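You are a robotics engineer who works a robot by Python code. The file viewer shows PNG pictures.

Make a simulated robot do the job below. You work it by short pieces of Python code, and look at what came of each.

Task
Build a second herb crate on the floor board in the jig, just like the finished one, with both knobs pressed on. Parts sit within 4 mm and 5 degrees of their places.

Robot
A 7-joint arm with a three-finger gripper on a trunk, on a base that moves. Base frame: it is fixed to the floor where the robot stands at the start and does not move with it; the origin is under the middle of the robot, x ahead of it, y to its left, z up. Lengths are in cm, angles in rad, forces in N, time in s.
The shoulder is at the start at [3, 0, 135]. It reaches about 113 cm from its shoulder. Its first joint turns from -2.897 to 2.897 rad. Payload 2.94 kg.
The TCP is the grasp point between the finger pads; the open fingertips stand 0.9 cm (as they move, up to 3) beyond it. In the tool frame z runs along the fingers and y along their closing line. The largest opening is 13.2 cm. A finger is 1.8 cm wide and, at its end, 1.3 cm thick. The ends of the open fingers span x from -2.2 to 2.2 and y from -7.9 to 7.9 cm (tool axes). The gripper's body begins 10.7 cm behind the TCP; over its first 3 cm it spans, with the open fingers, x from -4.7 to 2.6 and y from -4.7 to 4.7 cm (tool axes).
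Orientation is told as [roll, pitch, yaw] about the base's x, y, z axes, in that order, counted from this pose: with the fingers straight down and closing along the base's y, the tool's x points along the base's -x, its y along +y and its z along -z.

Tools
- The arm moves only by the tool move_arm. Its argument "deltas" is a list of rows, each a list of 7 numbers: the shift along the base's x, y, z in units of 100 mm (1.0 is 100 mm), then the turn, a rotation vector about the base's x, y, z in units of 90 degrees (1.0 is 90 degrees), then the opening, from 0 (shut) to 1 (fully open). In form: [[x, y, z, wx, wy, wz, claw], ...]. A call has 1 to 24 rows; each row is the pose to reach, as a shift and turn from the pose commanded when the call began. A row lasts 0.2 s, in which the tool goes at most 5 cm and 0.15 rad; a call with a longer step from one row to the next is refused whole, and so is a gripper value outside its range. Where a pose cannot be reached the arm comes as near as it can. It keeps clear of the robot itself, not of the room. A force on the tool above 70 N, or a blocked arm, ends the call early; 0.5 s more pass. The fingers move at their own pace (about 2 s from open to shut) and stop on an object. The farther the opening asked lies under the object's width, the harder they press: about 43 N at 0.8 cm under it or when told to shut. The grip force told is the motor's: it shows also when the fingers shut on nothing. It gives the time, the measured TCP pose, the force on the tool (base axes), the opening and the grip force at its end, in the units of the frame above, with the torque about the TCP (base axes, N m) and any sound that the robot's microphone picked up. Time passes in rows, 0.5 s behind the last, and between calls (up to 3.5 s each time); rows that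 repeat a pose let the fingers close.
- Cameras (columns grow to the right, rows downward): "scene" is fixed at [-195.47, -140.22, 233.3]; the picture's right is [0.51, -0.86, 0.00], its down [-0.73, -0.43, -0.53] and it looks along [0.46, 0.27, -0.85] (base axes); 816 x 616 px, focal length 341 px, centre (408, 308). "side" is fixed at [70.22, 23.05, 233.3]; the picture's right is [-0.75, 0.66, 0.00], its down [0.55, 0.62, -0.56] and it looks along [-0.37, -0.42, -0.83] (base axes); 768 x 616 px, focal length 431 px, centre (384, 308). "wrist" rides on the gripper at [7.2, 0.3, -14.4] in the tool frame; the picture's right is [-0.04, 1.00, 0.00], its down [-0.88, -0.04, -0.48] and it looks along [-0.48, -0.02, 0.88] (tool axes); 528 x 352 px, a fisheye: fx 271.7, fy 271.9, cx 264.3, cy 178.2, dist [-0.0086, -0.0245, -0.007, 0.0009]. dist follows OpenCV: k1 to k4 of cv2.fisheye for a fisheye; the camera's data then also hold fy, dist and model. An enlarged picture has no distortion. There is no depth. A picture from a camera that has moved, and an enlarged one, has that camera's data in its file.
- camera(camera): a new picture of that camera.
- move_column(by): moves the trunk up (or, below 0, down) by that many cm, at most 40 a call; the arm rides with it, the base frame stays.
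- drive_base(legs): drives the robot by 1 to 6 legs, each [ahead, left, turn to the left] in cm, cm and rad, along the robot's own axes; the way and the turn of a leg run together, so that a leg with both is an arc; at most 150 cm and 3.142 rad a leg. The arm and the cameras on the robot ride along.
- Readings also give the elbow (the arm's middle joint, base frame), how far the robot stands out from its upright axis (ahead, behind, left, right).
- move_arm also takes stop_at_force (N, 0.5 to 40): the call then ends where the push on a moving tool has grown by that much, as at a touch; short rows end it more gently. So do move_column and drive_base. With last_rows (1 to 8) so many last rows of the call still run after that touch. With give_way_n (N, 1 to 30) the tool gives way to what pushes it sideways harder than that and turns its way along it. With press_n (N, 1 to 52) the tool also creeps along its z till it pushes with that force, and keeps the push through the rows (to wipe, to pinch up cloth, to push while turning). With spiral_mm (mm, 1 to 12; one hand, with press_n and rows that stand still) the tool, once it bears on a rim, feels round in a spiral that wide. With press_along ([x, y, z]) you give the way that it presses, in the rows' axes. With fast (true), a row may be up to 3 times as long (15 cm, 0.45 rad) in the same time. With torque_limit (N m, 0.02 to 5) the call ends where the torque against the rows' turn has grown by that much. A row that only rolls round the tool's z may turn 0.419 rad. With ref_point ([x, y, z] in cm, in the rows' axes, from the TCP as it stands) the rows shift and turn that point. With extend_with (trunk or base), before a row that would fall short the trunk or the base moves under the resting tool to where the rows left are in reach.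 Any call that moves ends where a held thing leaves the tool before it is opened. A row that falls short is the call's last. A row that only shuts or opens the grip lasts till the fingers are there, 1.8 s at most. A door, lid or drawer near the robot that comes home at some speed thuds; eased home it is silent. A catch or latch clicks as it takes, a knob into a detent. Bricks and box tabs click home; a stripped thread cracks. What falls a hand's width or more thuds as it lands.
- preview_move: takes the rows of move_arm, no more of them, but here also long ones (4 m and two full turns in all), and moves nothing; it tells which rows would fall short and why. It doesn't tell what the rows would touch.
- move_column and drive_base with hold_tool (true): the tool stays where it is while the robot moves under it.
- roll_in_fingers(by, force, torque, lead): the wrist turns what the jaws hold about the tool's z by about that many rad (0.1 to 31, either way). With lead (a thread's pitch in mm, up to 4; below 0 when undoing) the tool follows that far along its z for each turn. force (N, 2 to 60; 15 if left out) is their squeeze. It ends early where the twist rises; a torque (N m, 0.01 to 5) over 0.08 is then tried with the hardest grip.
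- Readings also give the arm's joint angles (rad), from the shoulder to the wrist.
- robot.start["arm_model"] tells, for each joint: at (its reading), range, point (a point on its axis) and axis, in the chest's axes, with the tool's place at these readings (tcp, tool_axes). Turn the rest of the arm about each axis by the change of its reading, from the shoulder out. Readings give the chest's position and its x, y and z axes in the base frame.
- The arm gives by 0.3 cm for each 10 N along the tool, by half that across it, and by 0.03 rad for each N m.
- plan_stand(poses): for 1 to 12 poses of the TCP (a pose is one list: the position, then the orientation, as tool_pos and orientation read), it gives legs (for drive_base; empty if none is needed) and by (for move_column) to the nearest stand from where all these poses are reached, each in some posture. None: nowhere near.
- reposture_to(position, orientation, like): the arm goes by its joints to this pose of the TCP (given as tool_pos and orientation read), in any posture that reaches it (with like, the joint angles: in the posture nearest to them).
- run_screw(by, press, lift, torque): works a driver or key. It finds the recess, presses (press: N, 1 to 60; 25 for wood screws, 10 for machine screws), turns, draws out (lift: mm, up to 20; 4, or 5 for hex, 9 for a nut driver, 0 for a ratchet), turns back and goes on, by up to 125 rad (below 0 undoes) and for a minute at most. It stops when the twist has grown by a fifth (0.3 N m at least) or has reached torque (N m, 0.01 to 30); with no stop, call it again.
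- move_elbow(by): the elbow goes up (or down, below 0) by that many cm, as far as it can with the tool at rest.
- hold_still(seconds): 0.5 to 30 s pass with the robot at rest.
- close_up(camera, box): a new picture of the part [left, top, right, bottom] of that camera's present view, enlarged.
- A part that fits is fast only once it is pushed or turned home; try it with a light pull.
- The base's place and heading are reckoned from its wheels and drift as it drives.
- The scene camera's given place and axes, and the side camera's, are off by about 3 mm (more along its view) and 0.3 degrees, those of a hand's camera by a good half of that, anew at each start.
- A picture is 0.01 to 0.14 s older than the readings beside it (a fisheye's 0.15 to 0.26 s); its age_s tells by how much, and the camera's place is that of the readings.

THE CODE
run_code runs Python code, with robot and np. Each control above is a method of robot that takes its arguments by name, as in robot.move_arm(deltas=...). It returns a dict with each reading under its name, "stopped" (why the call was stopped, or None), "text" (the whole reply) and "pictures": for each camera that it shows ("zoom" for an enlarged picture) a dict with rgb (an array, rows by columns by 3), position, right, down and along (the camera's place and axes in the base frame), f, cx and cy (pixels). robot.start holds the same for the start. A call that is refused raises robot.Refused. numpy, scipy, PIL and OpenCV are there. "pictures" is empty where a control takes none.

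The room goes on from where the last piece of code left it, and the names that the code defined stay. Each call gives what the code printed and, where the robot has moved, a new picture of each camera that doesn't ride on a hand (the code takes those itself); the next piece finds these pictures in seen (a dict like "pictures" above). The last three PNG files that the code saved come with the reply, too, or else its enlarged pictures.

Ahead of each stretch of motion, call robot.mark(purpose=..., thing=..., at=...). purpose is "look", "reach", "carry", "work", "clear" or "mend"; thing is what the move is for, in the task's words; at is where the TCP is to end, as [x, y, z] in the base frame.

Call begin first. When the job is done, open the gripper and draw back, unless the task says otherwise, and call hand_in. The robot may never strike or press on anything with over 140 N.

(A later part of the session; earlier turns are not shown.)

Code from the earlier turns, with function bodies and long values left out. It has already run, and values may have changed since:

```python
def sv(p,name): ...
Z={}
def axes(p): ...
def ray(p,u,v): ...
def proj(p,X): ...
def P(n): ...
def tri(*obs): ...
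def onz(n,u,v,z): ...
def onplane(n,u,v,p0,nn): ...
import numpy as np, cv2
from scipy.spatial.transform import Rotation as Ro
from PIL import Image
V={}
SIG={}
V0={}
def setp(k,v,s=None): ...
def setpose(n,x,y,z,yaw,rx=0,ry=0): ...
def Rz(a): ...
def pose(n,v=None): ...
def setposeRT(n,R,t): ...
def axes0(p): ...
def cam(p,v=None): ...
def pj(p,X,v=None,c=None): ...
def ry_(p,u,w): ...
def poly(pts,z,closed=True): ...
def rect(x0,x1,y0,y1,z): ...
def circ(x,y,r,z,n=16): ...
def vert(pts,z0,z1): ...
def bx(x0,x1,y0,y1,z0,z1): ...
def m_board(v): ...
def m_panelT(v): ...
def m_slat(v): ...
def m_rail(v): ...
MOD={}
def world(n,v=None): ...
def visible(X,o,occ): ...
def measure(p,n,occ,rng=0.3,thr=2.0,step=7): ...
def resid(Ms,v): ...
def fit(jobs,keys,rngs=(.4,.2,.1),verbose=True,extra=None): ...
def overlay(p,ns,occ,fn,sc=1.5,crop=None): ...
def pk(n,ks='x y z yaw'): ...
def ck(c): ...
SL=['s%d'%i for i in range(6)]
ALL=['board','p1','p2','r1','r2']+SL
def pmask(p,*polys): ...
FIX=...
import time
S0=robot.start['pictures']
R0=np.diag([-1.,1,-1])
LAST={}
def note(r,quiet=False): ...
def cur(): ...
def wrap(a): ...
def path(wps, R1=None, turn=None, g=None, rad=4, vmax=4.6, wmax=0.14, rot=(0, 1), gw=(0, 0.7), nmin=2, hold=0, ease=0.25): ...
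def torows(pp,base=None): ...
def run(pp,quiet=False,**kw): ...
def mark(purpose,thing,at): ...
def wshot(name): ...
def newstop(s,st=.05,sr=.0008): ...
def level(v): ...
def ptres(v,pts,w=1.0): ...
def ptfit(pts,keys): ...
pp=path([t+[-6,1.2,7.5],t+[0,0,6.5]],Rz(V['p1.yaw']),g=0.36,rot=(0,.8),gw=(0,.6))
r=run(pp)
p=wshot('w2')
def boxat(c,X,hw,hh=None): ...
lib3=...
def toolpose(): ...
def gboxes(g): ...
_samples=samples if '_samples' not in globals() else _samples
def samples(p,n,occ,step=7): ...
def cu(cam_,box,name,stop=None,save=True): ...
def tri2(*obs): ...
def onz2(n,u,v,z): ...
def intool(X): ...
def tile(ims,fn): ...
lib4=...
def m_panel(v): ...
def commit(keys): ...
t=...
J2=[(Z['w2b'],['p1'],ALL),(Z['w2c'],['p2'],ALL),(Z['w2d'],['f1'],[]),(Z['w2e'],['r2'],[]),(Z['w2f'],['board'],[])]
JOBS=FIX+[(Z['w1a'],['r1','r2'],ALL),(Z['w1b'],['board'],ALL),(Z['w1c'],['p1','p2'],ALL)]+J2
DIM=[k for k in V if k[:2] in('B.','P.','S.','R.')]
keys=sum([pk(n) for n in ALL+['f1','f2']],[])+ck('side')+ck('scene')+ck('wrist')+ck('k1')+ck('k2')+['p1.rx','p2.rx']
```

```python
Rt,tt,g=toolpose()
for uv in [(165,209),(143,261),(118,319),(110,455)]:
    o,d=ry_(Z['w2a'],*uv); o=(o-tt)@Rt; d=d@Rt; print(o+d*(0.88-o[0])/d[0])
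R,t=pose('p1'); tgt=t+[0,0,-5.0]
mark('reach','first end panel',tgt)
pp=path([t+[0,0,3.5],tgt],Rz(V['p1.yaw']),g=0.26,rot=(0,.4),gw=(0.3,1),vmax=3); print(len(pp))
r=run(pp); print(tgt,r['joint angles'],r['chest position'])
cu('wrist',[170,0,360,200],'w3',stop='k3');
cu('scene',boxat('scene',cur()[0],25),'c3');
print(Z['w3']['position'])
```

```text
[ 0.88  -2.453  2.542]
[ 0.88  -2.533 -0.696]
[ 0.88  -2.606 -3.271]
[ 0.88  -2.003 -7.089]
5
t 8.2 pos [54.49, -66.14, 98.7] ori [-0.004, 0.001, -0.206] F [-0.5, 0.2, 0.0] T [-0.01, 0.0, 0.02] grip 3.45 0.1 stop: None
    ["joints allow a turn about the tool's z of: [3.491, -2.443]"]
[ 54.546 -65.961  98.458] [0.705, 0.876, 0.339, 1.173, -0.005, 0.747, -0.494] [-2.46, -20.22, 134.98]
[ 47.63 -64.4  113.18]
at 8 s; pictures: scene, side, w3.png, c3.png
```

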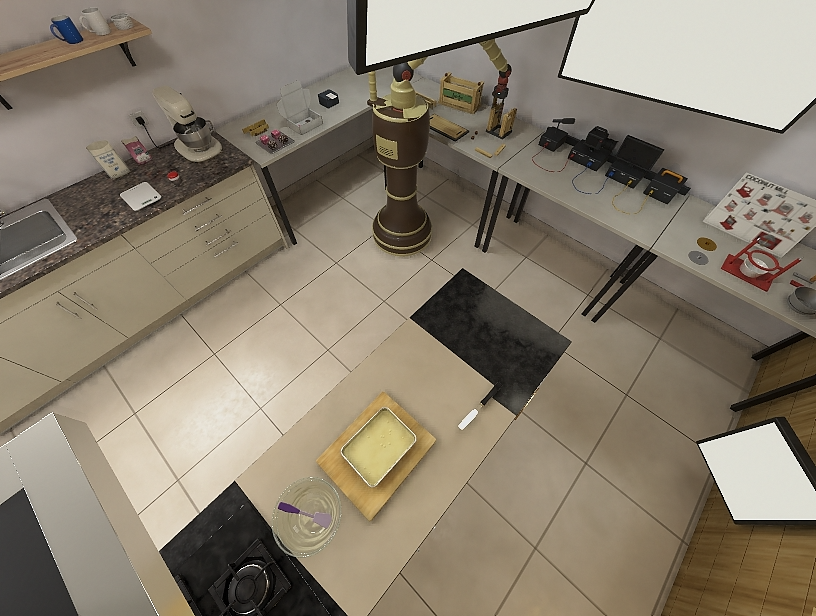

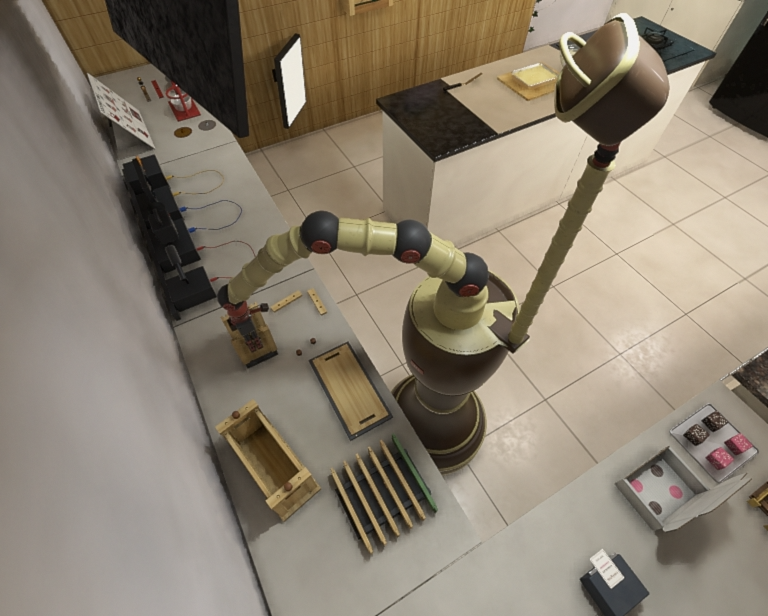

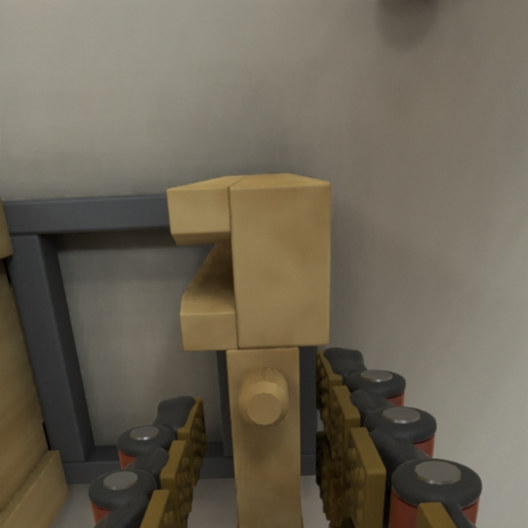

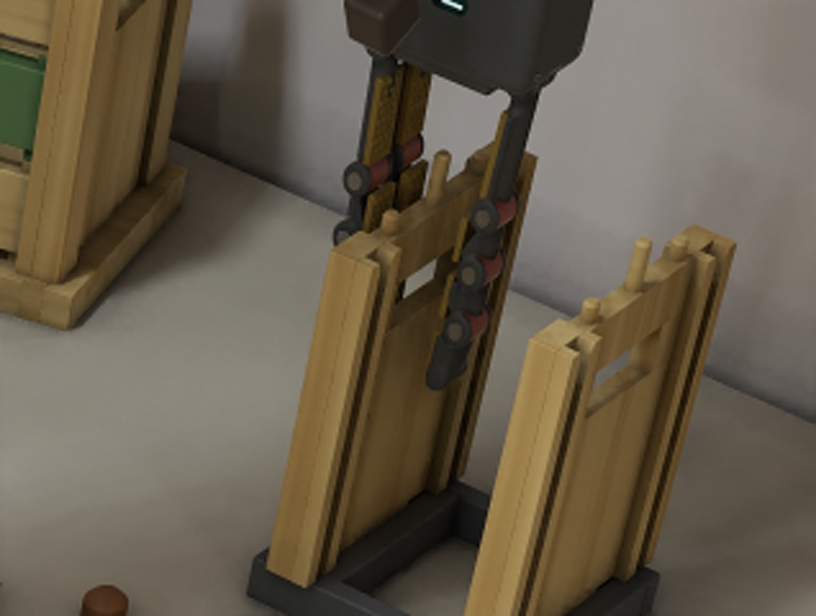

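```python
def relcam(p,n):
    # pose of object n in the (corrected) camera frame -> tool frame through the nominal mount
    Rc,o=cam(p); R,t=pose(n)
    Rm,om=cam(MOUNT); return Rm.T@Rc@R, om+Rm.T@(Rc@(t-o))
# mount from the readings
ms=[]
for n in ['w2b','w3']:
    p=Z[n]; Rt,tt,g=p['tool']; ms.append((axes0(p)@Rt,(p['position']-tt)@Rt)); print(ms[-1][0].round(4),ms[-1][1])
for n,rd in [('w_jig',robot.start),('w1a',dict(tool_pos=[4.71,-70.7,115.15],orientation=[.005,0,0]))]:
    p=Z[n]; Rt=Ro.from_euler('xyz',rd['orientation']).as_matrix()@R0; ms.append((axes0(p)@Rt,(p['position']-np.array(rd['tool_pos']))@Rt)); print(ms[-1][0].round(4),ms[-1][1])
Rm=np.mean([m[0] for m in ms],0); om=np.mean([m[1] for m in ms],0)
MOUNT=dict(cam='wrist',position=om,right=Rm[0],down=Rm[1],along=Rm[2])
newstop('k3',.3,.004)
fit([(Z['w3'],['p1','p2'],ALL)],ck('k3'),rngs=(.2,.1,.05))
Rr,tr=relcam(Z['w3'],'p1'); print(tr,Ro.from_matrix(R0@Rr).as_rotvec())
overlay(Z['w3'],['p1','p2'],ALL,'o1.png');
```

```text
[[-0.044  0.999  0.001]
 [-0.878 -0.039 -0.477]
 [-0.476 -0.022  0.879]] [  7.048   0.295 -14.51 ]
[[-0.042  0.999  0.001]
 [-0.878 -0.036 -0.477]
 [-0.476 -0.021  0.879]] [  7.085   0.242 -14.474]
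[[-0.043  0.999  0.002]
 [-0.88  -0.037 -0.474]
 [-0.474 -0.022  0.88 ]] [  7.15    0.333 -14.439]
[[-0.042  0.999  0.002]
 [-0.88  -0.036 -0.474]
 [-0.474 -0.022  0.88 ]] [  7.14    0.462 -14.338]
k3.t0=-0.0561(0.0084)  k3.t1=0.0701(0.0095)  k3.t2=0.2358(0.0176)  k3.r0=0.0006(0.0006)  k3.r1=0.0014(0.0007)  k3.r2=0.0028(0.0011)
w3/p1 n169 0.37 | w3/p2 n34 0.19
[ 0.186  0.3   -4.894] [ 0.001  0.    -0.   ]
at 8 s; pictures: o1.png
```

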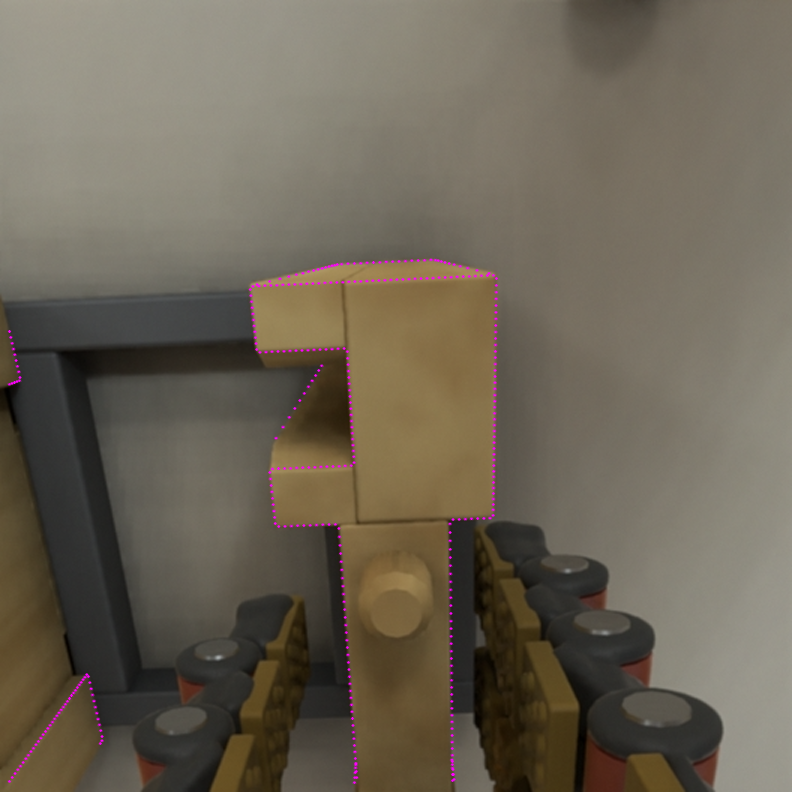

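```python
om=np.array([7.17,.31,-14.42]); Rm=np.array([[-.043,.999,.0015],[-.8785,-.037,-.476],[-.476,-.0215,.879]])
MOUNT=dict(cam='wrist',position=om,right=Rm[0],down=Rm[1],along=Rm[2])
def mountpic(p): 
    q={k:p[k] for k in ('rgb','f','cx','cy','name')}; q.update(MOUNT); q['tool']=(np.eye(3),np.zeros(3),p['tool'][2]); return q
q=mountpic(Z['w3'])
for uv,x in [((203,400),.88),((317,352),2.2)]:
    o,d=ry_(q,*uv); print(o+d*(x-o[0])/d[0])
Rr,tr=relcam(Z['w3'],'p1'); print(tr)
Rt,tt,g=toolpose()
tgt=tt+Rt@[0.1,0.24,0]
pp=path([tgt],None,g=0.12,gw=(0,1))
pp+= [(pp[-1][0],pp[-1][1],0.0)]*2
r=run(pp); print(tgt)
cu('wrist',[170,0,360,200],'w4',stop='k4');
cu('scene',boxat('scene',cur()[0],25),'c4');
print(Z['w4']['position'])
```

```text
[ 0.88  -1.726  2.659]
[2.2   1.82  2.831]
[ 0.241  0.276 -4.88 ]
t 9.6 pos [54.62, -65.87, 98.72] ori [0.0, 0.005, -0.206] F [-0.3, 0.6, 0.5] T [-0.03, -0.02, 0.02] grip 1.2 42.9 stop: None
    ['mean force: [-0.5, 0.46, -0.14]', "joints allow a turn about the tool's z of: [3.491, -2.443]"]
[ 54.441 -65.885  98.699]
[ 47.75 -64.29 113.13]
at 10 s; pictures: scene, side, w4.png, c4.png
```

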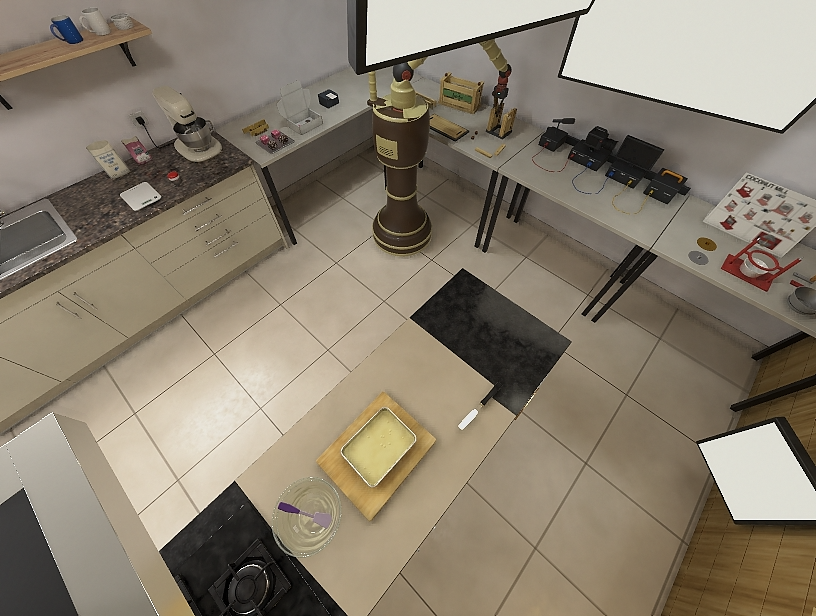

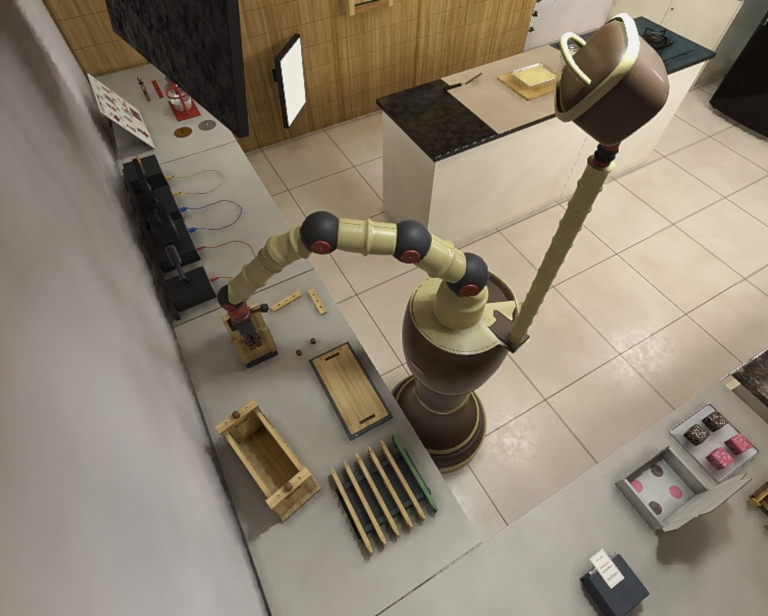

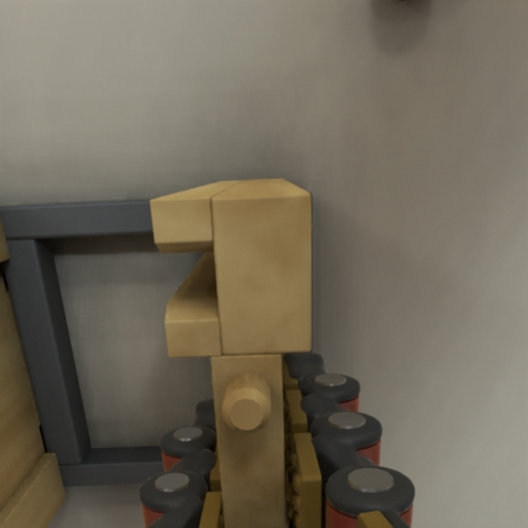

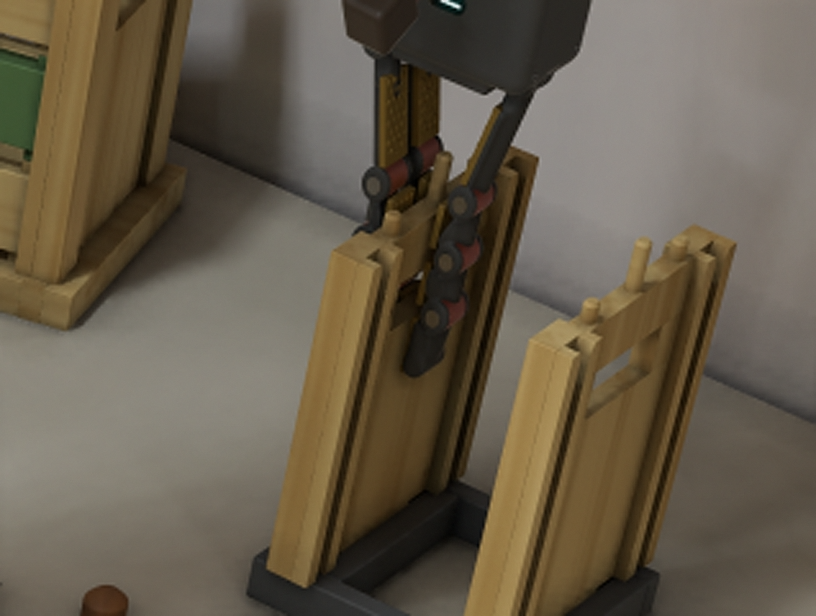

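```python
def bpt(x,y,z=0):
    R,t=pose('board'); return R@np.array([x,y,z],float)+t
p0,Rc=cur()
home=bpt(0.3,V['B.my'],15.15-4.9)
mark('carry','first end panel',home)
pp=path([p0+[0,0,6.5],home+[0,0,6.0],home+[0,0,3.2]],Rz(V['board.yaw']),rad=3.5,rot=(.2,.9),vmax=4.2,ease=.3,hold=1); print(len(pp)); print(np.array([a[0] for a in pp[:7]]))
r=run(pp); print(home+[0,0,3.2])
wshot('w5')
cu('side',boxat('side',bpt(0,14,6),45),'s5');
cu('scene',boxat('scene',bpt(0,14,8),25),'c5');
```

```text
18
[[ 0.     0.     0.912]
 [ 0.     0.     2.645]
 [-0.145  0.47   5.116]
 [-1.009  3.27   6.436]
 [-2.243  7.268  6.366]
 [-3.477 11.265  6.292]
 [-4.711 15.263  6.218]]
t 14.4 pos [40.29, -20.25, 101.77] ori [-0.003, -0.006, -0.207] F [-0.2, 0.2, -1.6] T [0.01, -0.01, -0.03] grip 1.2 43.1 stop: None
    ["joints allow a turn about the tool's z of: [2.793, -3.142]"]
[ 40.481 -20.066 101.573]
at 14 s; pictures: scene, side, w5.png, s5.png, c5.png
```

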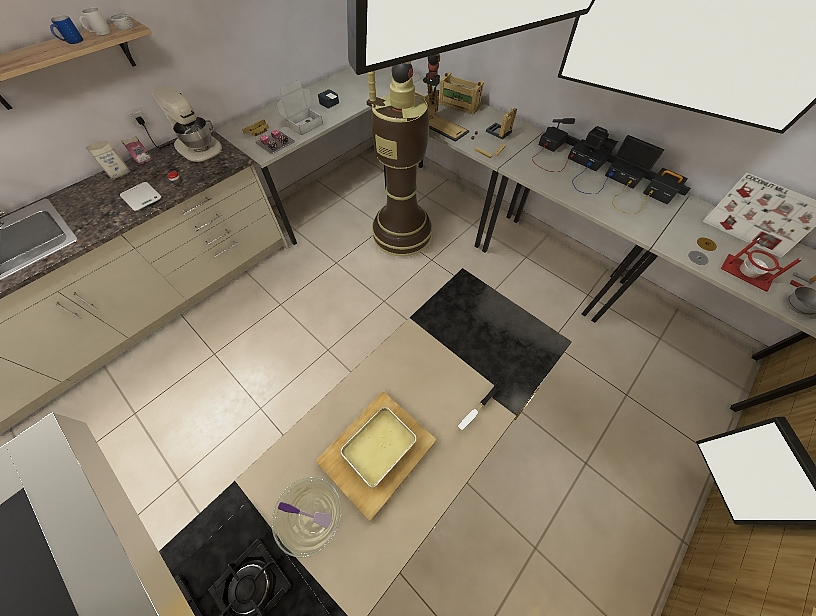

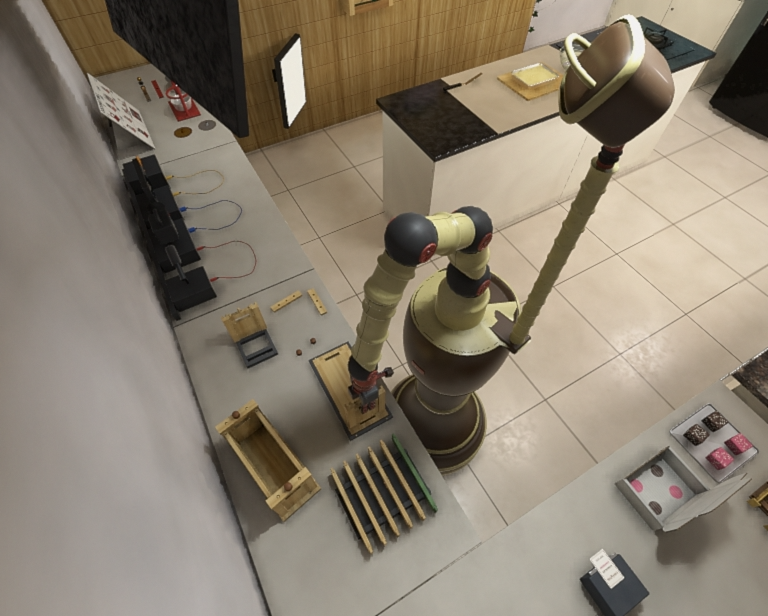

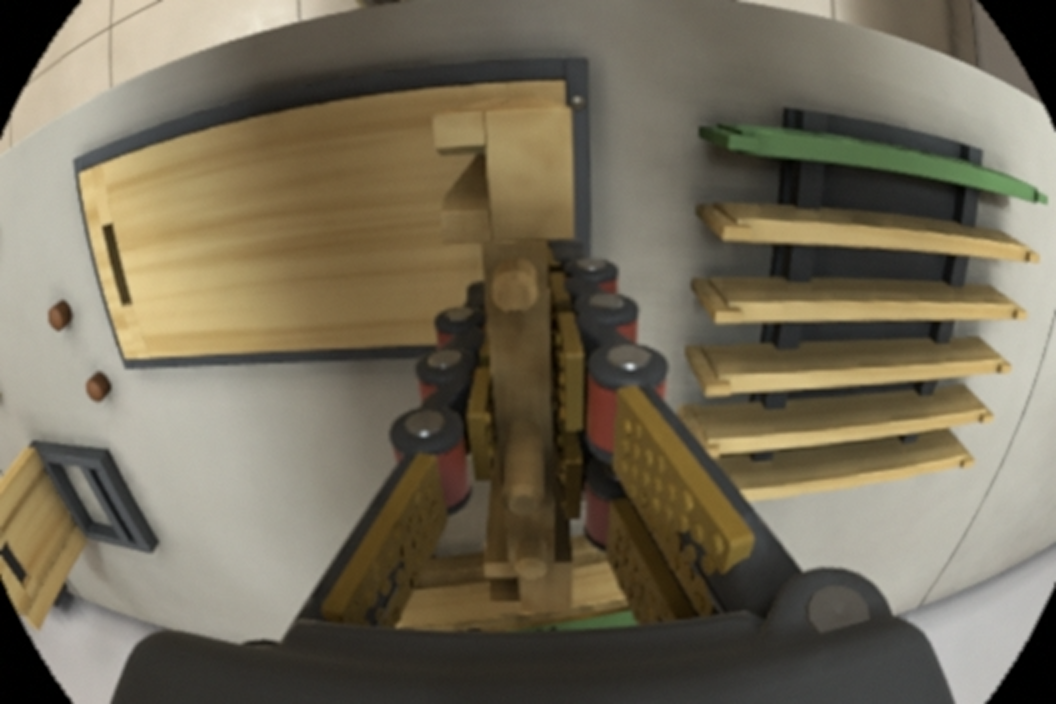

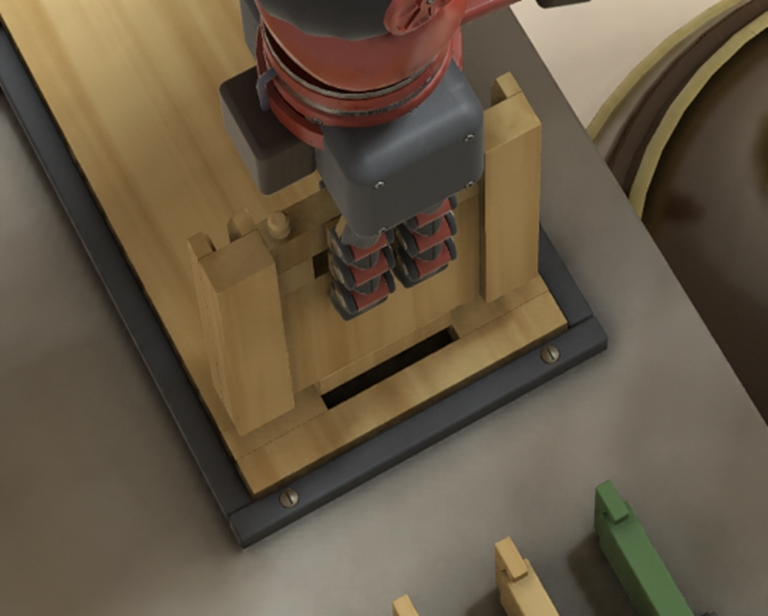

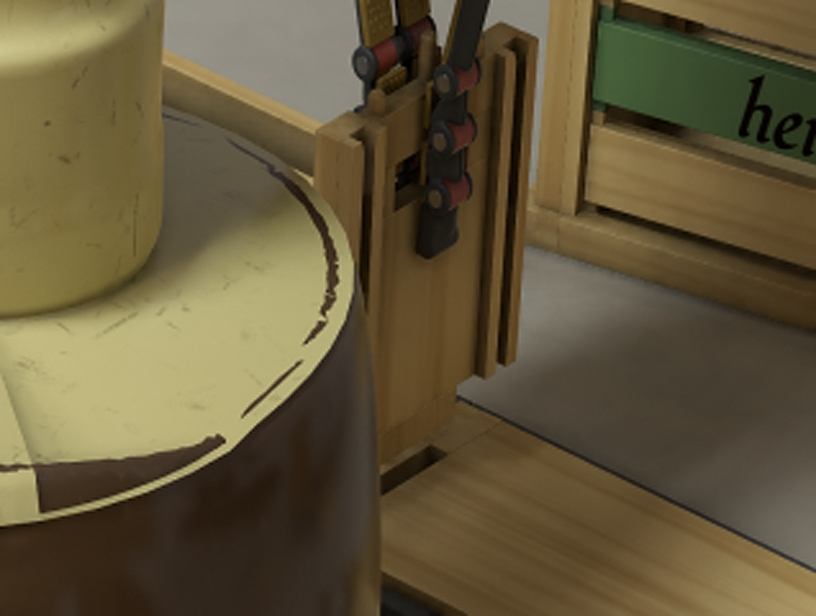

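```python
cu('wrist',[195,20,310,150],'w5a',stop='k5',save=False)
cu('wrist',[30,40,220,195],'w5b',stop='k5',save=False)
cu('wrist',[335,50,450,255],'w5c',stop='k5',save=False)
cu('wrist',[230,230,300,315],'w5d',stop='k5',save=False)
cu('wrist',[440,70,528,245],'w5e',stop='k5',save=False)
Z['w5d'].pop('tool')
pmask(Z['c5'],[(0,0),(170,0),(170,105),(290,155),(355,240),(385,420),(388,616),(0,616)])
Rt,tt,g=toolpose(); MOD['a']=m_panelT
setposeRT('a',Rt@R0,tt+Rt@[.3,0,-4.88])
OC=['a','board']+SL
newstop('k5',.3,.004)
fit([(Z['w5a'],['board'],OC),(Z['w5b'],['board'],OC),(Z['w5c'],SL,OC),(Z['w5e'],SL,OC)],ck('k5'),rngs=(.3,.15,.08))
JA=[(Z['w5a'],['a'],OC),(Z['s5'],['a'],OC),(Z['c5'],['a'],OC)]
fit(JA,pk('a','x y z rx ry yaw')+['P.tw','P.th'],rngs=(.3,.15,.1))
tile([overlay(Z[n],OC,OC,None,1) for n in ['w5a','w5d','w5b']],'o1.png')
tile([overlay(Z[n],OC,OC,None,1.3) for n in ['w5c','w5e']],'o2.png')
tile([overlay(Z['s5'],OC,OC,None,2,(170,50,620,520)),overlay(Z['c5'],OC,OC,None,2,(300,10,560,500))],'o3.png')
def inboard(n):
    Rb,tb=pose('board'); R,t=pose(n); D=Rb.T@R; yaw=np.arctan2(D[1,0]-D[0,1],D[0,0]+D[1,1])
    return (t-tb)@Rb, Ro.from_matrix(D@Rz(-yaw)).as_rotvec()[:2], yaw
def ptboard(n,x):
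    Rb,tb=pose('board'); R,t=pose(n); return (R@np.array(x,float)+t-tb)@Rb
print(inboard('a'),ptboard('a',[0,0,-16.5]),relcam(Z['w5a'],'a'))
```

```text
k5.t0=0.0391(0.0157)  k5.t1=0.0298(0.0177)  k5.t2=0.0333(0.0060)  k5.r0=0.0021(0.0006)  k5.r1=-0.0001(0.0003)  k5.r2=0.0018(0.0001)
w5a/board n53 0.20 | w5b/board n160 0.11 | w5c/s0 n174 0.29 | w5c/s1 n175 0.26 | w5c/s2 n174 0.25 | w5c/s3 n132 0.26 | w5c/s4 n116 0.24 | w5c/s5 n110 0.17 | w5e/s0 n162 0.34 | w5e/s1 n143 0.27 | w5e/s2 n123 0.23 | w5e/s3 n105 0.25 | w5e/s4 n84 0.19 | w5e/s5 n78 0.18
a.x=40.2540(0.0024)  a.y=-19.9845(0.0075)  a.z=106.6177(0.0147)  a.rx=-0.0067(0.0013)  a.ry=-0.0141(0.0009)  a.yaw=-0.2083(0.0013)  P.tw=2.9224(0.0480)  P.th=1.6595(0.0614)
w5a/a n208 0.69 | s5/a n172 0.77 | c5/a n308 1.21
(array([ 0.062, 14.049, 18.494]), array([-0.007, -0.014]), np.float64(-0.0011171127322852274)) [ 0.295 13.938  1.996] (array([[-1.   , -0.   ,  0.009],
       [-0.   ,  1.   ,  0.006],
       [-0.009,  0.006, -1.   ]]), array([ 0.127,  0.005, -4.887]))
at 14 s; pictures: o1.png, o2.png, o3.png
```

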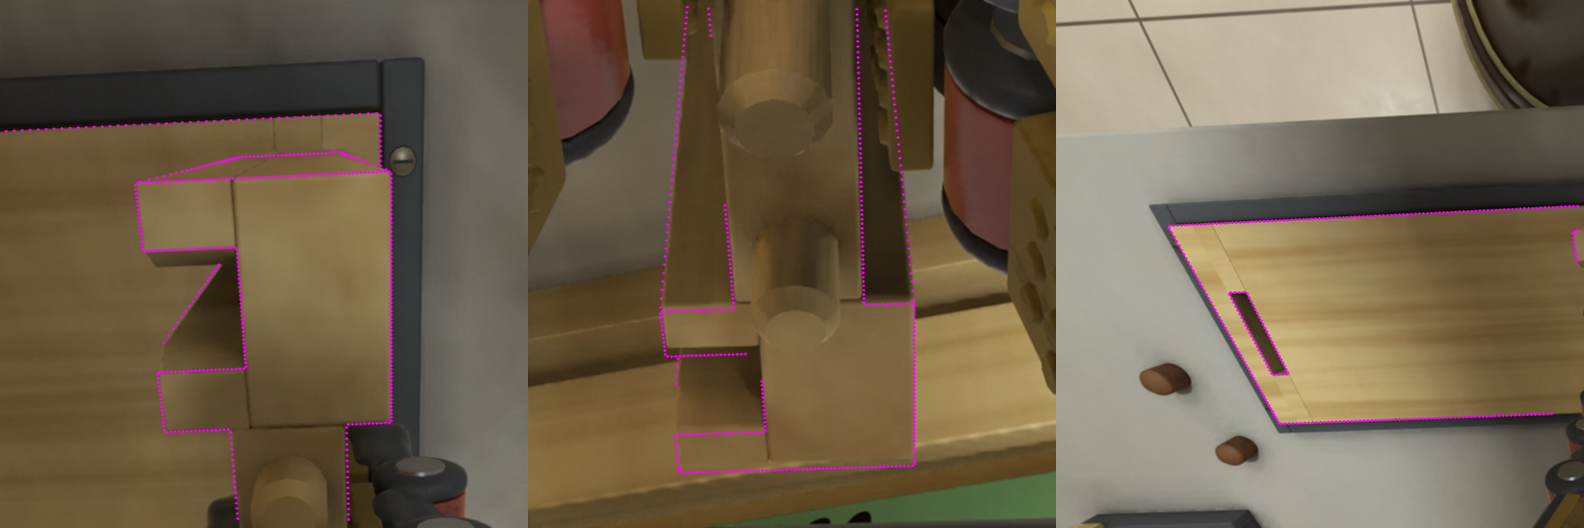

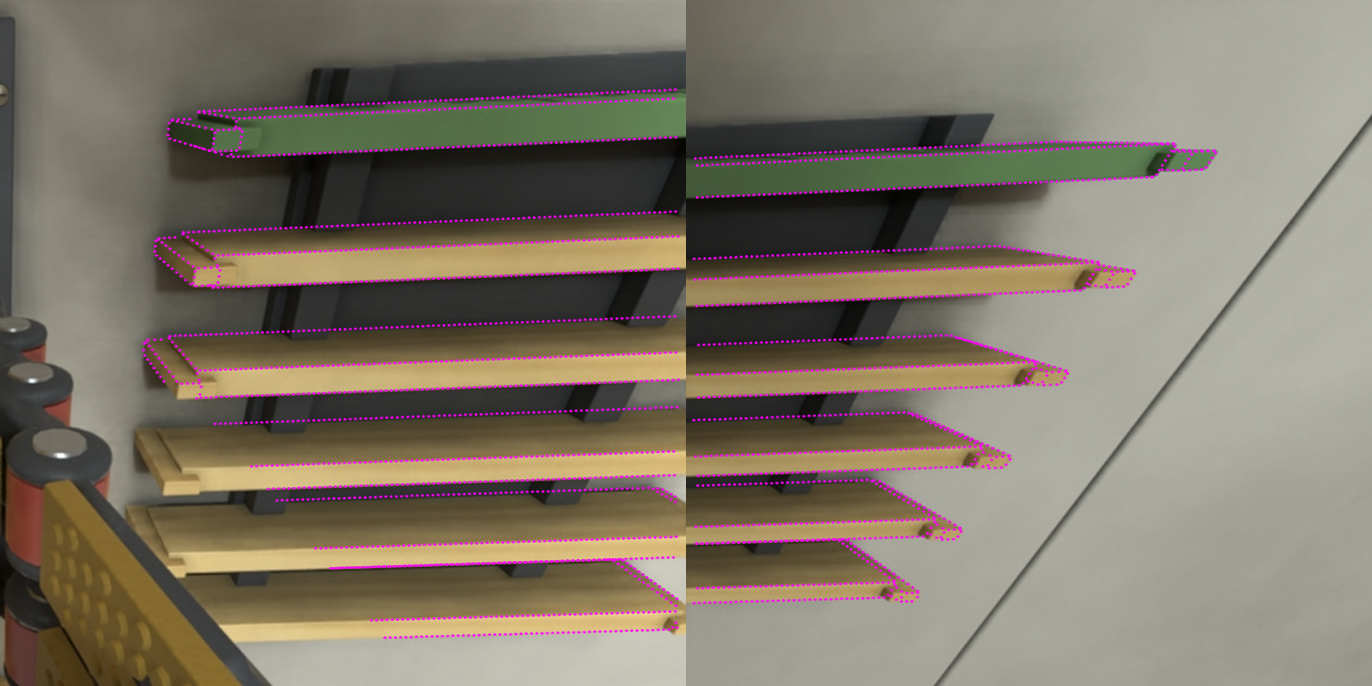

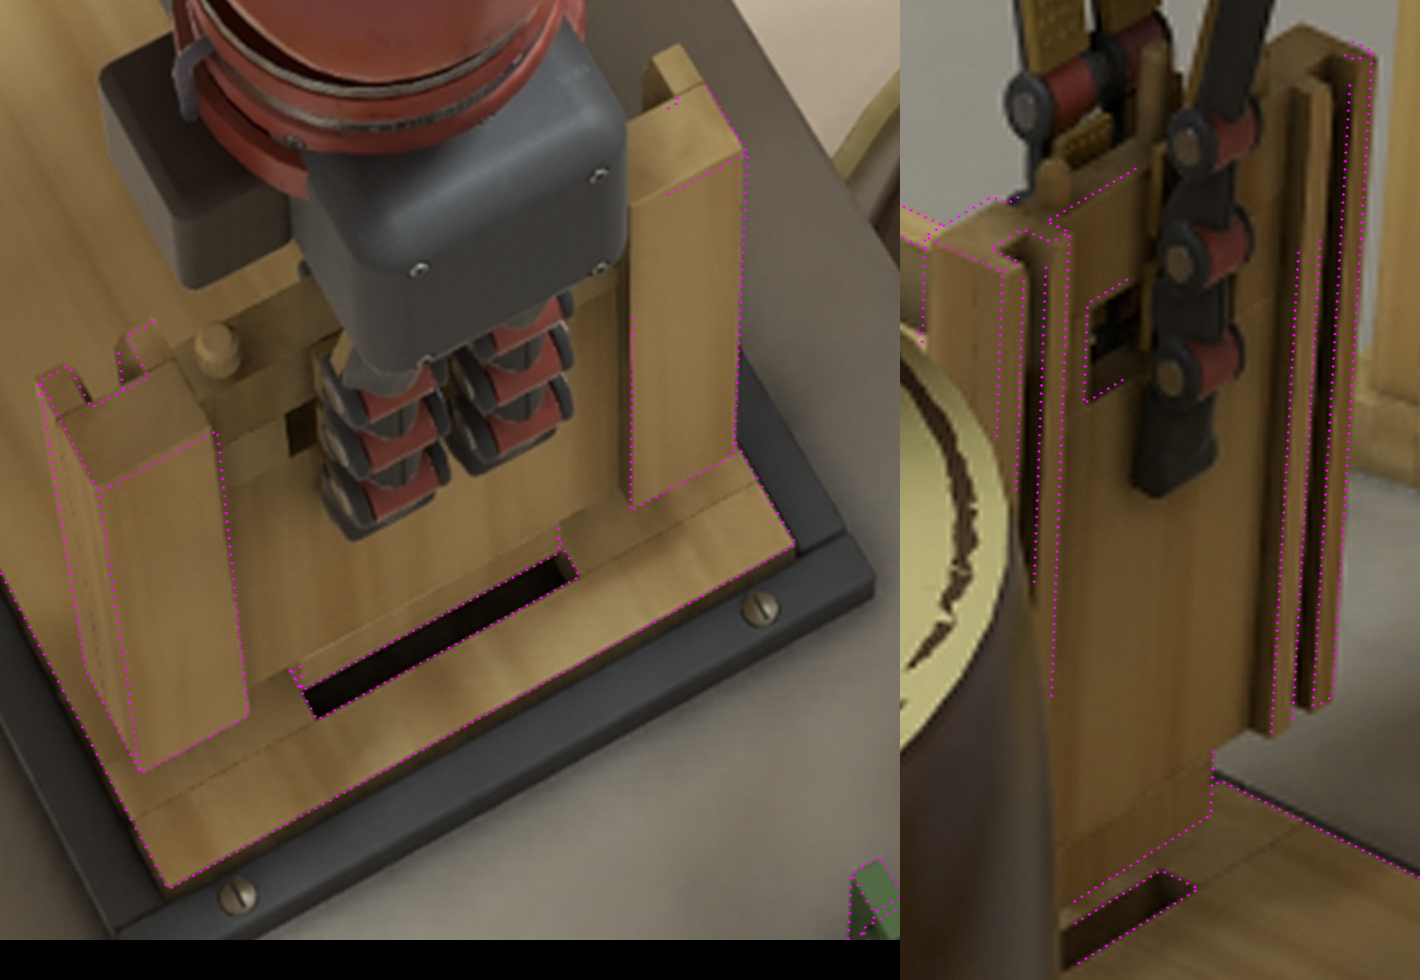

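```python
lib5=r'''
def m_slat(v):    # origin top middle of the body, long along y
    l,lb,t,tt,h,lug,li,lo=[v['S.'+k] for k in 'l lb t tt h lug li lo'.split()]
    E=[((s*t,-lb,z),(s*t,lb,z)) for s in (-1,1) for z in (0,-h)]; B=[bx(-t,t,-lb,lb,-h,0)]
    for s in (-1,1):
        E+=rect(-tt,tt,s*li,s*l,lug)+vert([(tt,s*l),(-tt,s*l)],lug,-h-lo)+vert([(tt,s*li),(-tt,s*li)],lug,0)+vert([(t,s*lb),(-t,s*lb)],0,-h)+rect(-tt,tt,s*li,s*l,-h-lo)
        B.append(bx(-tt,tt,s*li,s*l,-h-lo,lug))
    return E,B
'''
open('lib5.py','w').write(lib5); exec(lib5); setp('S.li',12.05,.2)
for n in SL: MOD[n]=m_slat
MOD['a']=m_panel
A6=lambda n: pk(n,'x y z rx ry yaw')
fit(JA[1:],A6('a'),rngs=(.15,.1,.1)); print(inboard('a'),ptboard('a',[0,0,-16.5]))
tile([overlay(Z['s5'],OC,OC,None,2,(170,50,620,520)),overlay(Z['c5'],OC,OC,None,2,(300,10,560,500))],'o3.png')
fit([JA[0],(Z['w5d'],['a'],OC)],A6('a'),rngs=(.1,.05,.05)); print(inboard('a'),ptboard('a',[0,0,-16.5]),relcam(Z['w5a'],'a'))
a=cu('side',boxat('side',bpt(0,14,2),14,10),'s5t',save=False);b=cu('scene',boxat('scene',bpt(2,14,2),8),'c5t',save=False)
tile([a['rgb'],b['rgb']],'o1.png')
```

```text
a.x=40.2560(0.0118)  a.y=-20.1197(0.0134)  a.z=106.5614(0.0267)  a.rx=0.0023(0.0017)  a.ry=-0.0104(0.0013)  a.yaw=-0.2096(0.0016)
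s5/a n162 0.37 | c5/a n298 0.29
(array([ 0.091, 13.917, 18.438]), array([ 0.002, -0.01 ]), np.float64(-0.002425355410210361)) [ 0.263 13.955  1.939]
a.x=40.2506(0.0021)  a.y=-20.0114(0.0020)  a.z=106.5943(0.0053)  a.rx=0.0101(0.0019)  a.ry=-0.0089(0.0008)  a.yaw=-0.2127(0.0004)
w5a/a n202 0.78 | w5d/a n169 1.37
(array([ 0.064, 14.022, 18.471]), array([ 0.01 , -0.009]), np.float64(-0.005554824487507472)) [ 0.211 14.188  1.972] (array([[-1.   , -0.005,  0.004],
       [-0.005,  1.   , -0.011],
       [-0.004, -0.011, -1.   ]]), array([ 0.125, -0.022, -4.863]))
at 14 s; pictures: o3.png, o1.png
```

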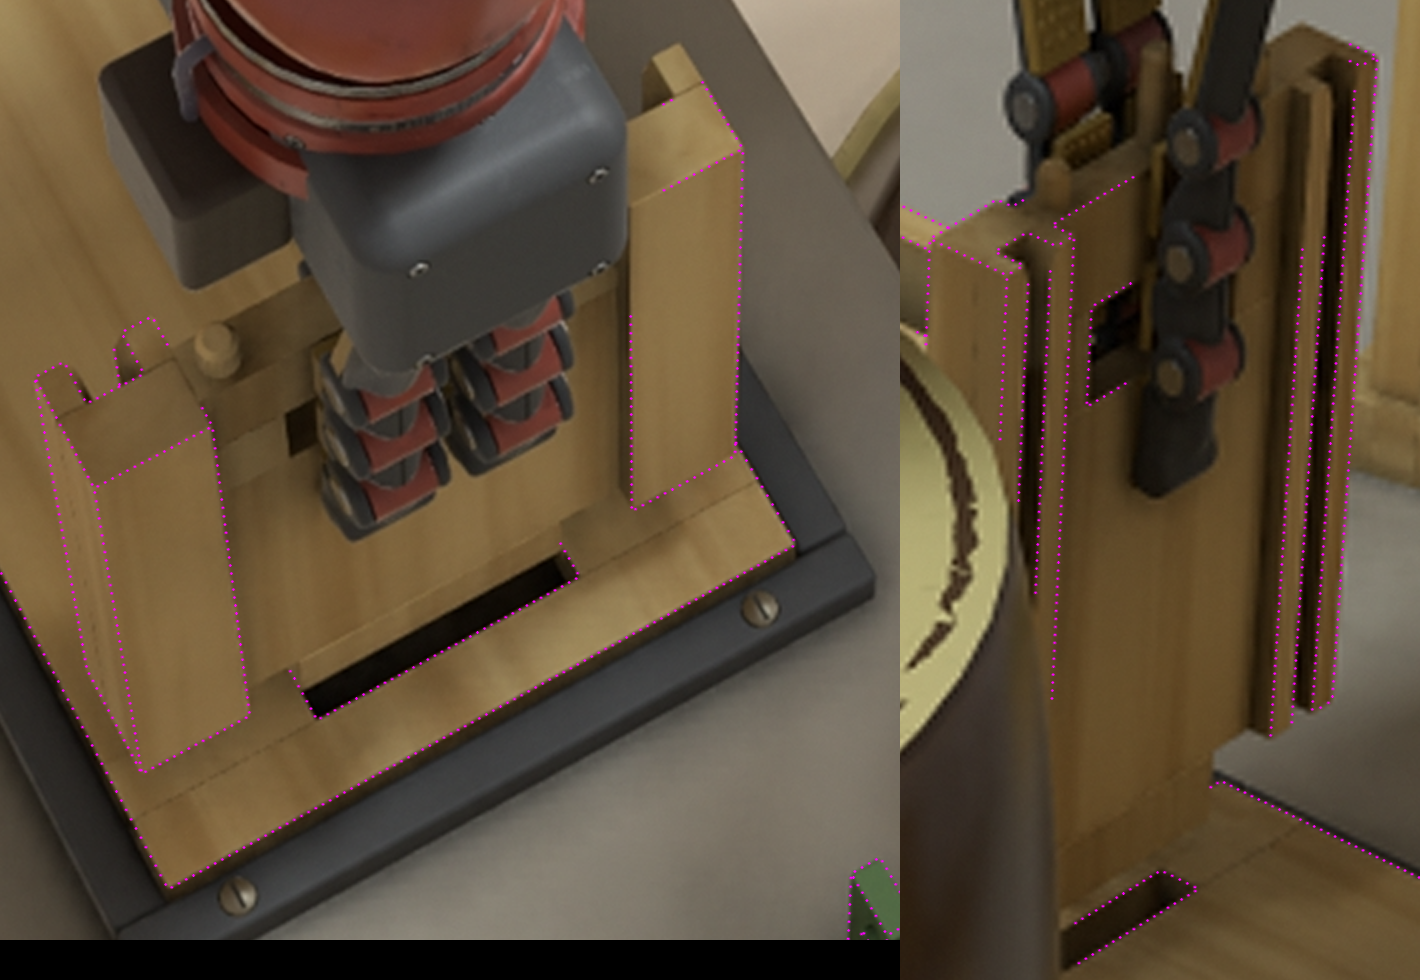

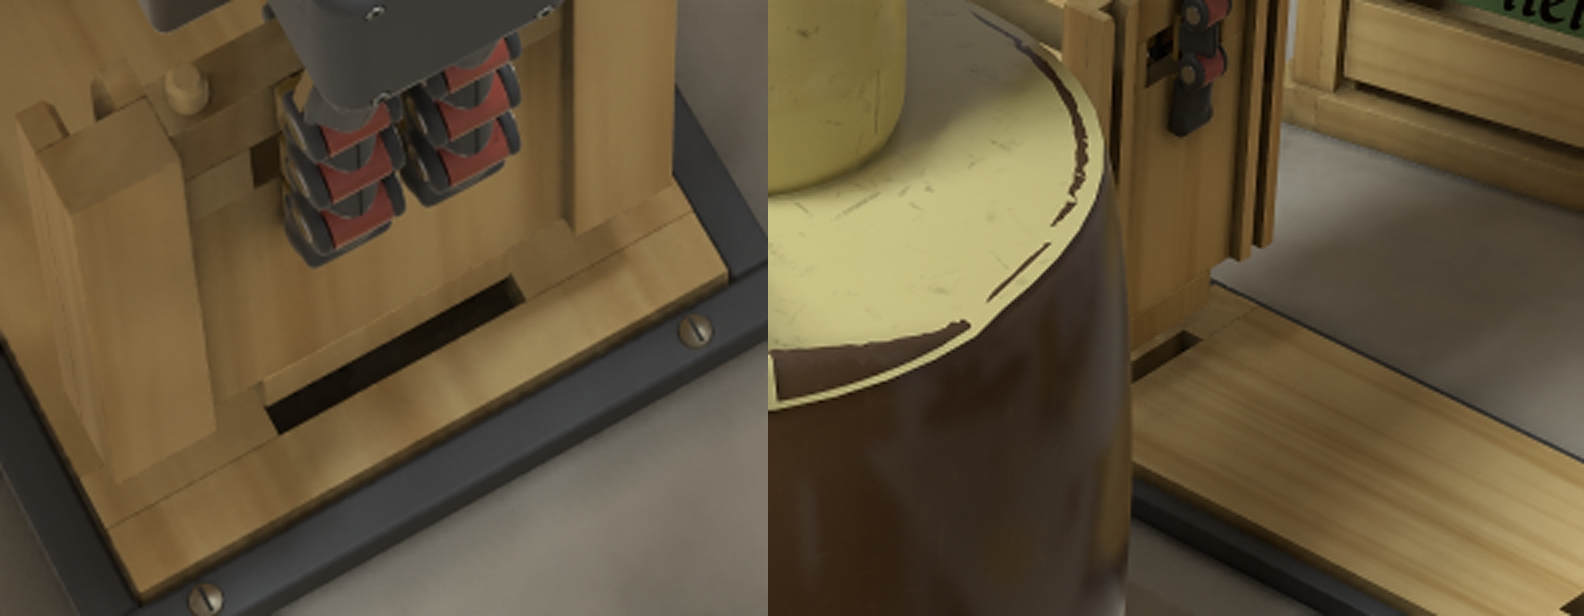

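```python
MOD['aw']=m_panel; setposeRT('aw',*pose('a'))
fit(JA[1:],A6('a'),rngs=(.2,.1,.1),verbose=False)
OCw=['aw','board']+SL
pmask(Z['w5d'],[(0,0),(150,0),(150,250),(0,250)],[(180,0),(315,0),(320,350),(220,350)],[(335,0),(528,0),(528,300),(420,300),(420,180),(335,180)])
pmask(Z['w5a'],[(235,450),(345,450),(345,420),(528,420),(528,528),(235,528)])
J5=[(Z['w5a'],['board','aw'],OCw),(Z['w5d'],['aw'],OCw),(Z['w5b'],['board'],OCw),(Z['w5c'],SL,OCw),(Z['w5e'],SL,OCw),(Z['s5'],['a','board'],OC),(Z['c5'],['a','board'],OC),(Z['w3'],['p1','p2'],ALL)]
for k in ck('k3')+ck('k5')+ck('k1')+ck('k2'): SIG[k]=.07 if '.t' in k else .0015
JOBS2=JOBS+J5
DIM=[k for k in V if k[:2] in('B.','P.','S.','R.')]
keys2=keys+ck('k3')+ck('k5')+A6('a')+A6('aw')
t0=time.time();Ms=fit(JOBS2,keys2+DIM,rngs=(.1,.07),extra=level); commit(keys2); print(time.time()-t0)
for n in ['a','aw']: print(inboard(n),ptboard(n,[0,0,-16.5]))
print(relcam(Z['w5a'],'aw'))
```

```text
board.x=37.1896(0.1650)  board.y=-33.7115(0.1552)  board.z=88.2539(0.2143)  board.yaw=-0.2071(0.0010)  p1.x=54.4235(0.1619)  p1.y=-65.9162(0.1507)  p1.z=103.5617(0.2118)  p1.yaw=-0.2063(0.0011)  p2.x=52.1589(0.1611)  p2.y=-76.6766(0.1497)  p2.z=103.5598(0.2119)  p2.yaw=-0.2069(0.0011)  r1.x=23.1040(0.1584)  r1.y=-72.4602(0.1475)  r1.z=87.6764(0.2146)  r1.yaw=1.3632(0.0015)  r2.x=32.5561(0.1586)  r2.y=-80.9804(0.1477)  r2.z=87.6766(0.2146)  r2.yaw=-0.0454(0.0012)  s0.x=40.3948(0.1779)  s0.y=3.4015(0.1713)  s0.z=91.0254(0.2144)  s0.yaw=-0.2072(0.0010)  s1.x=44.7998(0.1781)  s1.y=2.4741(0.1713)  s1.z=91.0264(0.2144)  s1.yaw=-0.2073(0.0011)  s2.x=49.2005(0.1784)  s2.y=1.5435(0.1715)  s2.z=91.0262(0.2144)  s2.yaw=-0.2071(0.0011)  s3.x=53.6047(0.1790)  s3.y=0.6257(0.1723)  s3.z=91.0257(0.2144)  s3.yaw=-0.2069(0.0011)  s4.x=58.0040(0.1796)  s4.y=-0.3055(0.1727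)  s4.z=91.0273(0.2145)  s4.yaw=-0.2073(0.0011)  s5.x=62.4000(0.1803)  s5.y=-1.2318(0.1729)  s5.z=91.0205(0.2147)  s5.yaw=-0.2078(0.0012)  f1.x=73.0678(0.1701)  f1.y=-42.6908(0.1593)  f1.z=104.5536(0.2118)  f1.yaw=0.0086(0.0013)  f2.x=72.8314(0.1777)  f2.y=-14.7055(0.1681)  f2.z=104.5548(0.2120)  f2.yaw=0.0092(0.0020)  side.t0=-0.1688(0.1972)  side.t1=-0.0441(0.1947)  side.t2=-0.0382(0.2383)  side.r0=-0.0007(0.0005)  side.r1=0.0009(0.0007)  side.r2=0.0002(0.0008)  scene.t0=0.3851(0.2672)  scene.t1=-0.4172(0.2259)  scene.t2=0.1947(0.3136)  scene.r0=0.0021(0.0005)  scene.r1=-0.0001(0.0007)  scene.r2=-0.0027(0.0009)  wrist.t0=0.0780(0.1473)  wrist.t1=-0.0705(0.1494)  wrist.t2=0.0334(0.2157)  wrist.r0=0.0022(0.0008)  wrist.r1=0.0011(0.0009)  wrist.r2=-0.0002(0.0011)  k1.t0=0.0576(0.0549)  k1.t1=0.0359(0.0540)  k1.t2=-0.1389(0.0476)  k1.r0=-0.0017(0.0010)  k1.r1=-0.0002(0.0009)  k1.r2=-0.0009(0.0008)  k2.t0=-0.0110(0.0410)  k2.t1=-0.0787(0.0414)  k2.t2=0.0202(0.0375)  k2.r0=0.0003(0.0008)  k2.r1=0.0001(0.0008)  k2.r2=-0.0010(0.0008)  p1.rx=-0.0002(0.0008)  p2.rx=-0.0017(0.0009)  k3.t0=-0.0416(0.0410)  k3.t1=0.0263(0.0403)  k3.t2=0.1713(0.0418)  k3.r0=0.0008(0.0009)  k3.r1=0.0008(0.0009)  k3.r2=0.0008(0.0011)  k5.t0=0.0069(0.0521)  k5.t1=0.0059(0.0495)  k5.t2=-0.0506(0.0412)  k5.r0=0.0012(0.0009)  k5.r1=-0.0004(0.0008)  k5.r2=0.0011(0.0008)  a.x=40.1487(0.1686)  a.y=-20.1466(0.1597)  a.z=106.6485(0.2115)  a.rx=0.0019(0.0017)  a.ry=-0.0092(0.0013)  a.yaw=-0.2089(0.0019)  aw.x=40.1567(0.1690)  aw.y=-19.9906(0.1592)  aw.z=106.6848(0.2115)  aw.rx=0.0050(0.0015)  aw.ry=-0.0088(0.0011)  aw.yaw=-0.2082(0.0010)  B.w=7.2035(0.0080)  B.l=16.2033(0.0176)  B.mw=3.0232(0.0130)  B.mt=0.6237(0.0055)  B.my=13.9993(0.0161)  P.w=6.6881(0.0080)  P.wi=4.2988(0.0057)  P.d=1.2984(0.0029)  P.t=0.6021(0.0014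)  P.h=15.0619(0.0255)  P.g0=5.1006(0.0087)  P.g1=5.8880(0.0102)  P.gd=0.3996(0.0026)  P.sw=2.6806(0.0147)  P.s0=2.4514(0.0157)  P.s1=4.7112(0.0212)  P.tw=2.9000(0.2000)  P.th=1.4000(0.2000)  S.l=13.4260(0.0177)  S.lb=12.5644(0.0237)  S.t=0.5974(0.0017)  S.tt=0.3300(0.0048)  S.h=3.6800(0.0128)  S.lug=0.6179(0.0123)  S.lo=0.5852(0.0302)  R.l=6.7941(0.0083)  R.w=1.3997(0.0022)  R.h=1.1887(0.0070)  R.hx=3.5981(0.0064)  R.hr=0.4415(0.0031)  P.do=1.0920(0.0023)  P.gc=0.1942(0.0072)  P.ch=0.3999(0.1000)  S.li=11.9163(0.0194)
s_ends/p1 n191 0.21 | s_ends/p2 n173 0.16 | s_ends/r1 n112 0.22 | s_ends/r2 n135 0.12 | s_jig/board n254 0.05 | s_slats/s0 n176 0.26 | s_slats/s1 n176 0.22 | s_slats/s2 n177 0.24 | s_slats/s3 n179 0.25 | s_slats/s4 n172 0.20 | s_slats/s5 n183 0.25 | s_fin/f1 n138 0.07 | s_fin/f2 n148 0.14 | c_all/board n112 0.09 | c_all/p1 n210 0.11 | c_all/p2 n209 0.09 | c_all/r1 n102 0.13 | c_all/r2 n93 0.17 | c_slats/s0 n111 0.25 | c_slats/s1 n122 0.18 | c_slats/s2 n147 0.16 | c_slats/s3 n175 0.18 | c_slats/s4 n195 0.19 | c_slats/s5 n192 0.18 | c_crate/f1 n102 0.27 | c_crate/f2 n76 0.13 | w1a/r1 n212 0.15 | w1a/r2 n183 0.07 | w1b/board n93 0.08 | w1c/p1 n159 0.16 | w1c/p2 n211 0.44 | w2b/p1 n266 0.39 | w2c/p2 n287 0.24 | w2d/f1 n173 0.11 | w2e/r2 n255 0.10 | w2f/board n222 0.05 | w5a/board n53 0.07 | w5a/aw n186 0.19 | w5d/aw n212 0.49 | w5b/board n160 0.09 | w5c/s0 n182 0.19 | w5c/s1 n185 0.11 | w5c/s2 n177 0.10 | w5c/s3 n136 0.10 | w5c/s4 n125 0.11 | w5c/s5 n116 0.19 | w5e/s0 n165 0.27 | w5e/s1 n147 0.10 | w5e/s2 n127 0.11 | w5e/s3 n111 0.17 | w5e/s4 n92 0.11 | w5e/s5 n83 0.13 | s5/a n157 0.26 | s5/board n159 0.11 | c5/a n296 0.27 | c5/board n88 0.26 | w3/p1 n171 0.19 | w3/p2 n36 0.34
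17.860275983810425
(array([ 0.107, 13.883, 18.395]), array([ 0.002, -0.009]), np.float64(-0.0017953047977087434)) [ 0.258 13.915  1.895]
(array([ 0.083, 14.038, 18.431]), array([ 0.005, -0.009]), np.float64(-0.0010958754808739638)) [ 0.228 14.121  1.932]
(array([[-1.   , -0.001,  0.003],
       [-0.001,  1.   , -0.007],
       [-0.003, -0.007, -1.   ]]), array([ 0.166,  0.012, -4.886]))
at 14 s; pictures: none, as the robot has not moved
```

```python
print(Z['w5']['position'],Z['w5a']['position'],Z['w5']['along'].tolist(),Z['w5a']['along'].tolist())
r=robot.camera(camera='wrist'); print(r.keys(), r['text'], r['pictures']['wrist']['position'])
cu('side',boxat('side',bpt(0,14,6),45),'s5b',save=False);
cu('scene',boxat('scene',bpt(0,14,8),25),'c5b',save=False); Z['c5b']['mask']=Z['c5']['mask']
fit([(Z['s5b'],['a'],OC),(Z['c5b'],['a'],OC)],A6('a'),rngs=(.25,.15,.1))
print(inboard('a'),ptboard('a',[0,0,-16.5]))
```

```text
[ 33.33 -18.24 116.13] [ 33.33 -18.24 116.13] [0.467, -0.1216, -0.8759] [0.467, -0.1216, -0.8759]
dict_keys(['stopped', 'text', 'taken', 'pictures']) taken [ 33.33 -18.24 116.13]
a.x=40.1487(0.0115)  a.y=-20.1461(0.0132)  a.z=106.6482(0.0253)  a.rx=0.0018(0.0015)  a.ry=-0.0092(0.0012)  a.yaw=-0.2088(0.0016)
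s5b/a n157 0.27 | c5b/a n296 0.27
(array([ 0.107, 13.884, 18.394]), array([ 0.002, -0.009]), np.float64(-0.0017359197400461123)) [ 0.258 13.914  1.895]
at 14 s; pictures: 062_zoom.png, 063_zoom.png
```

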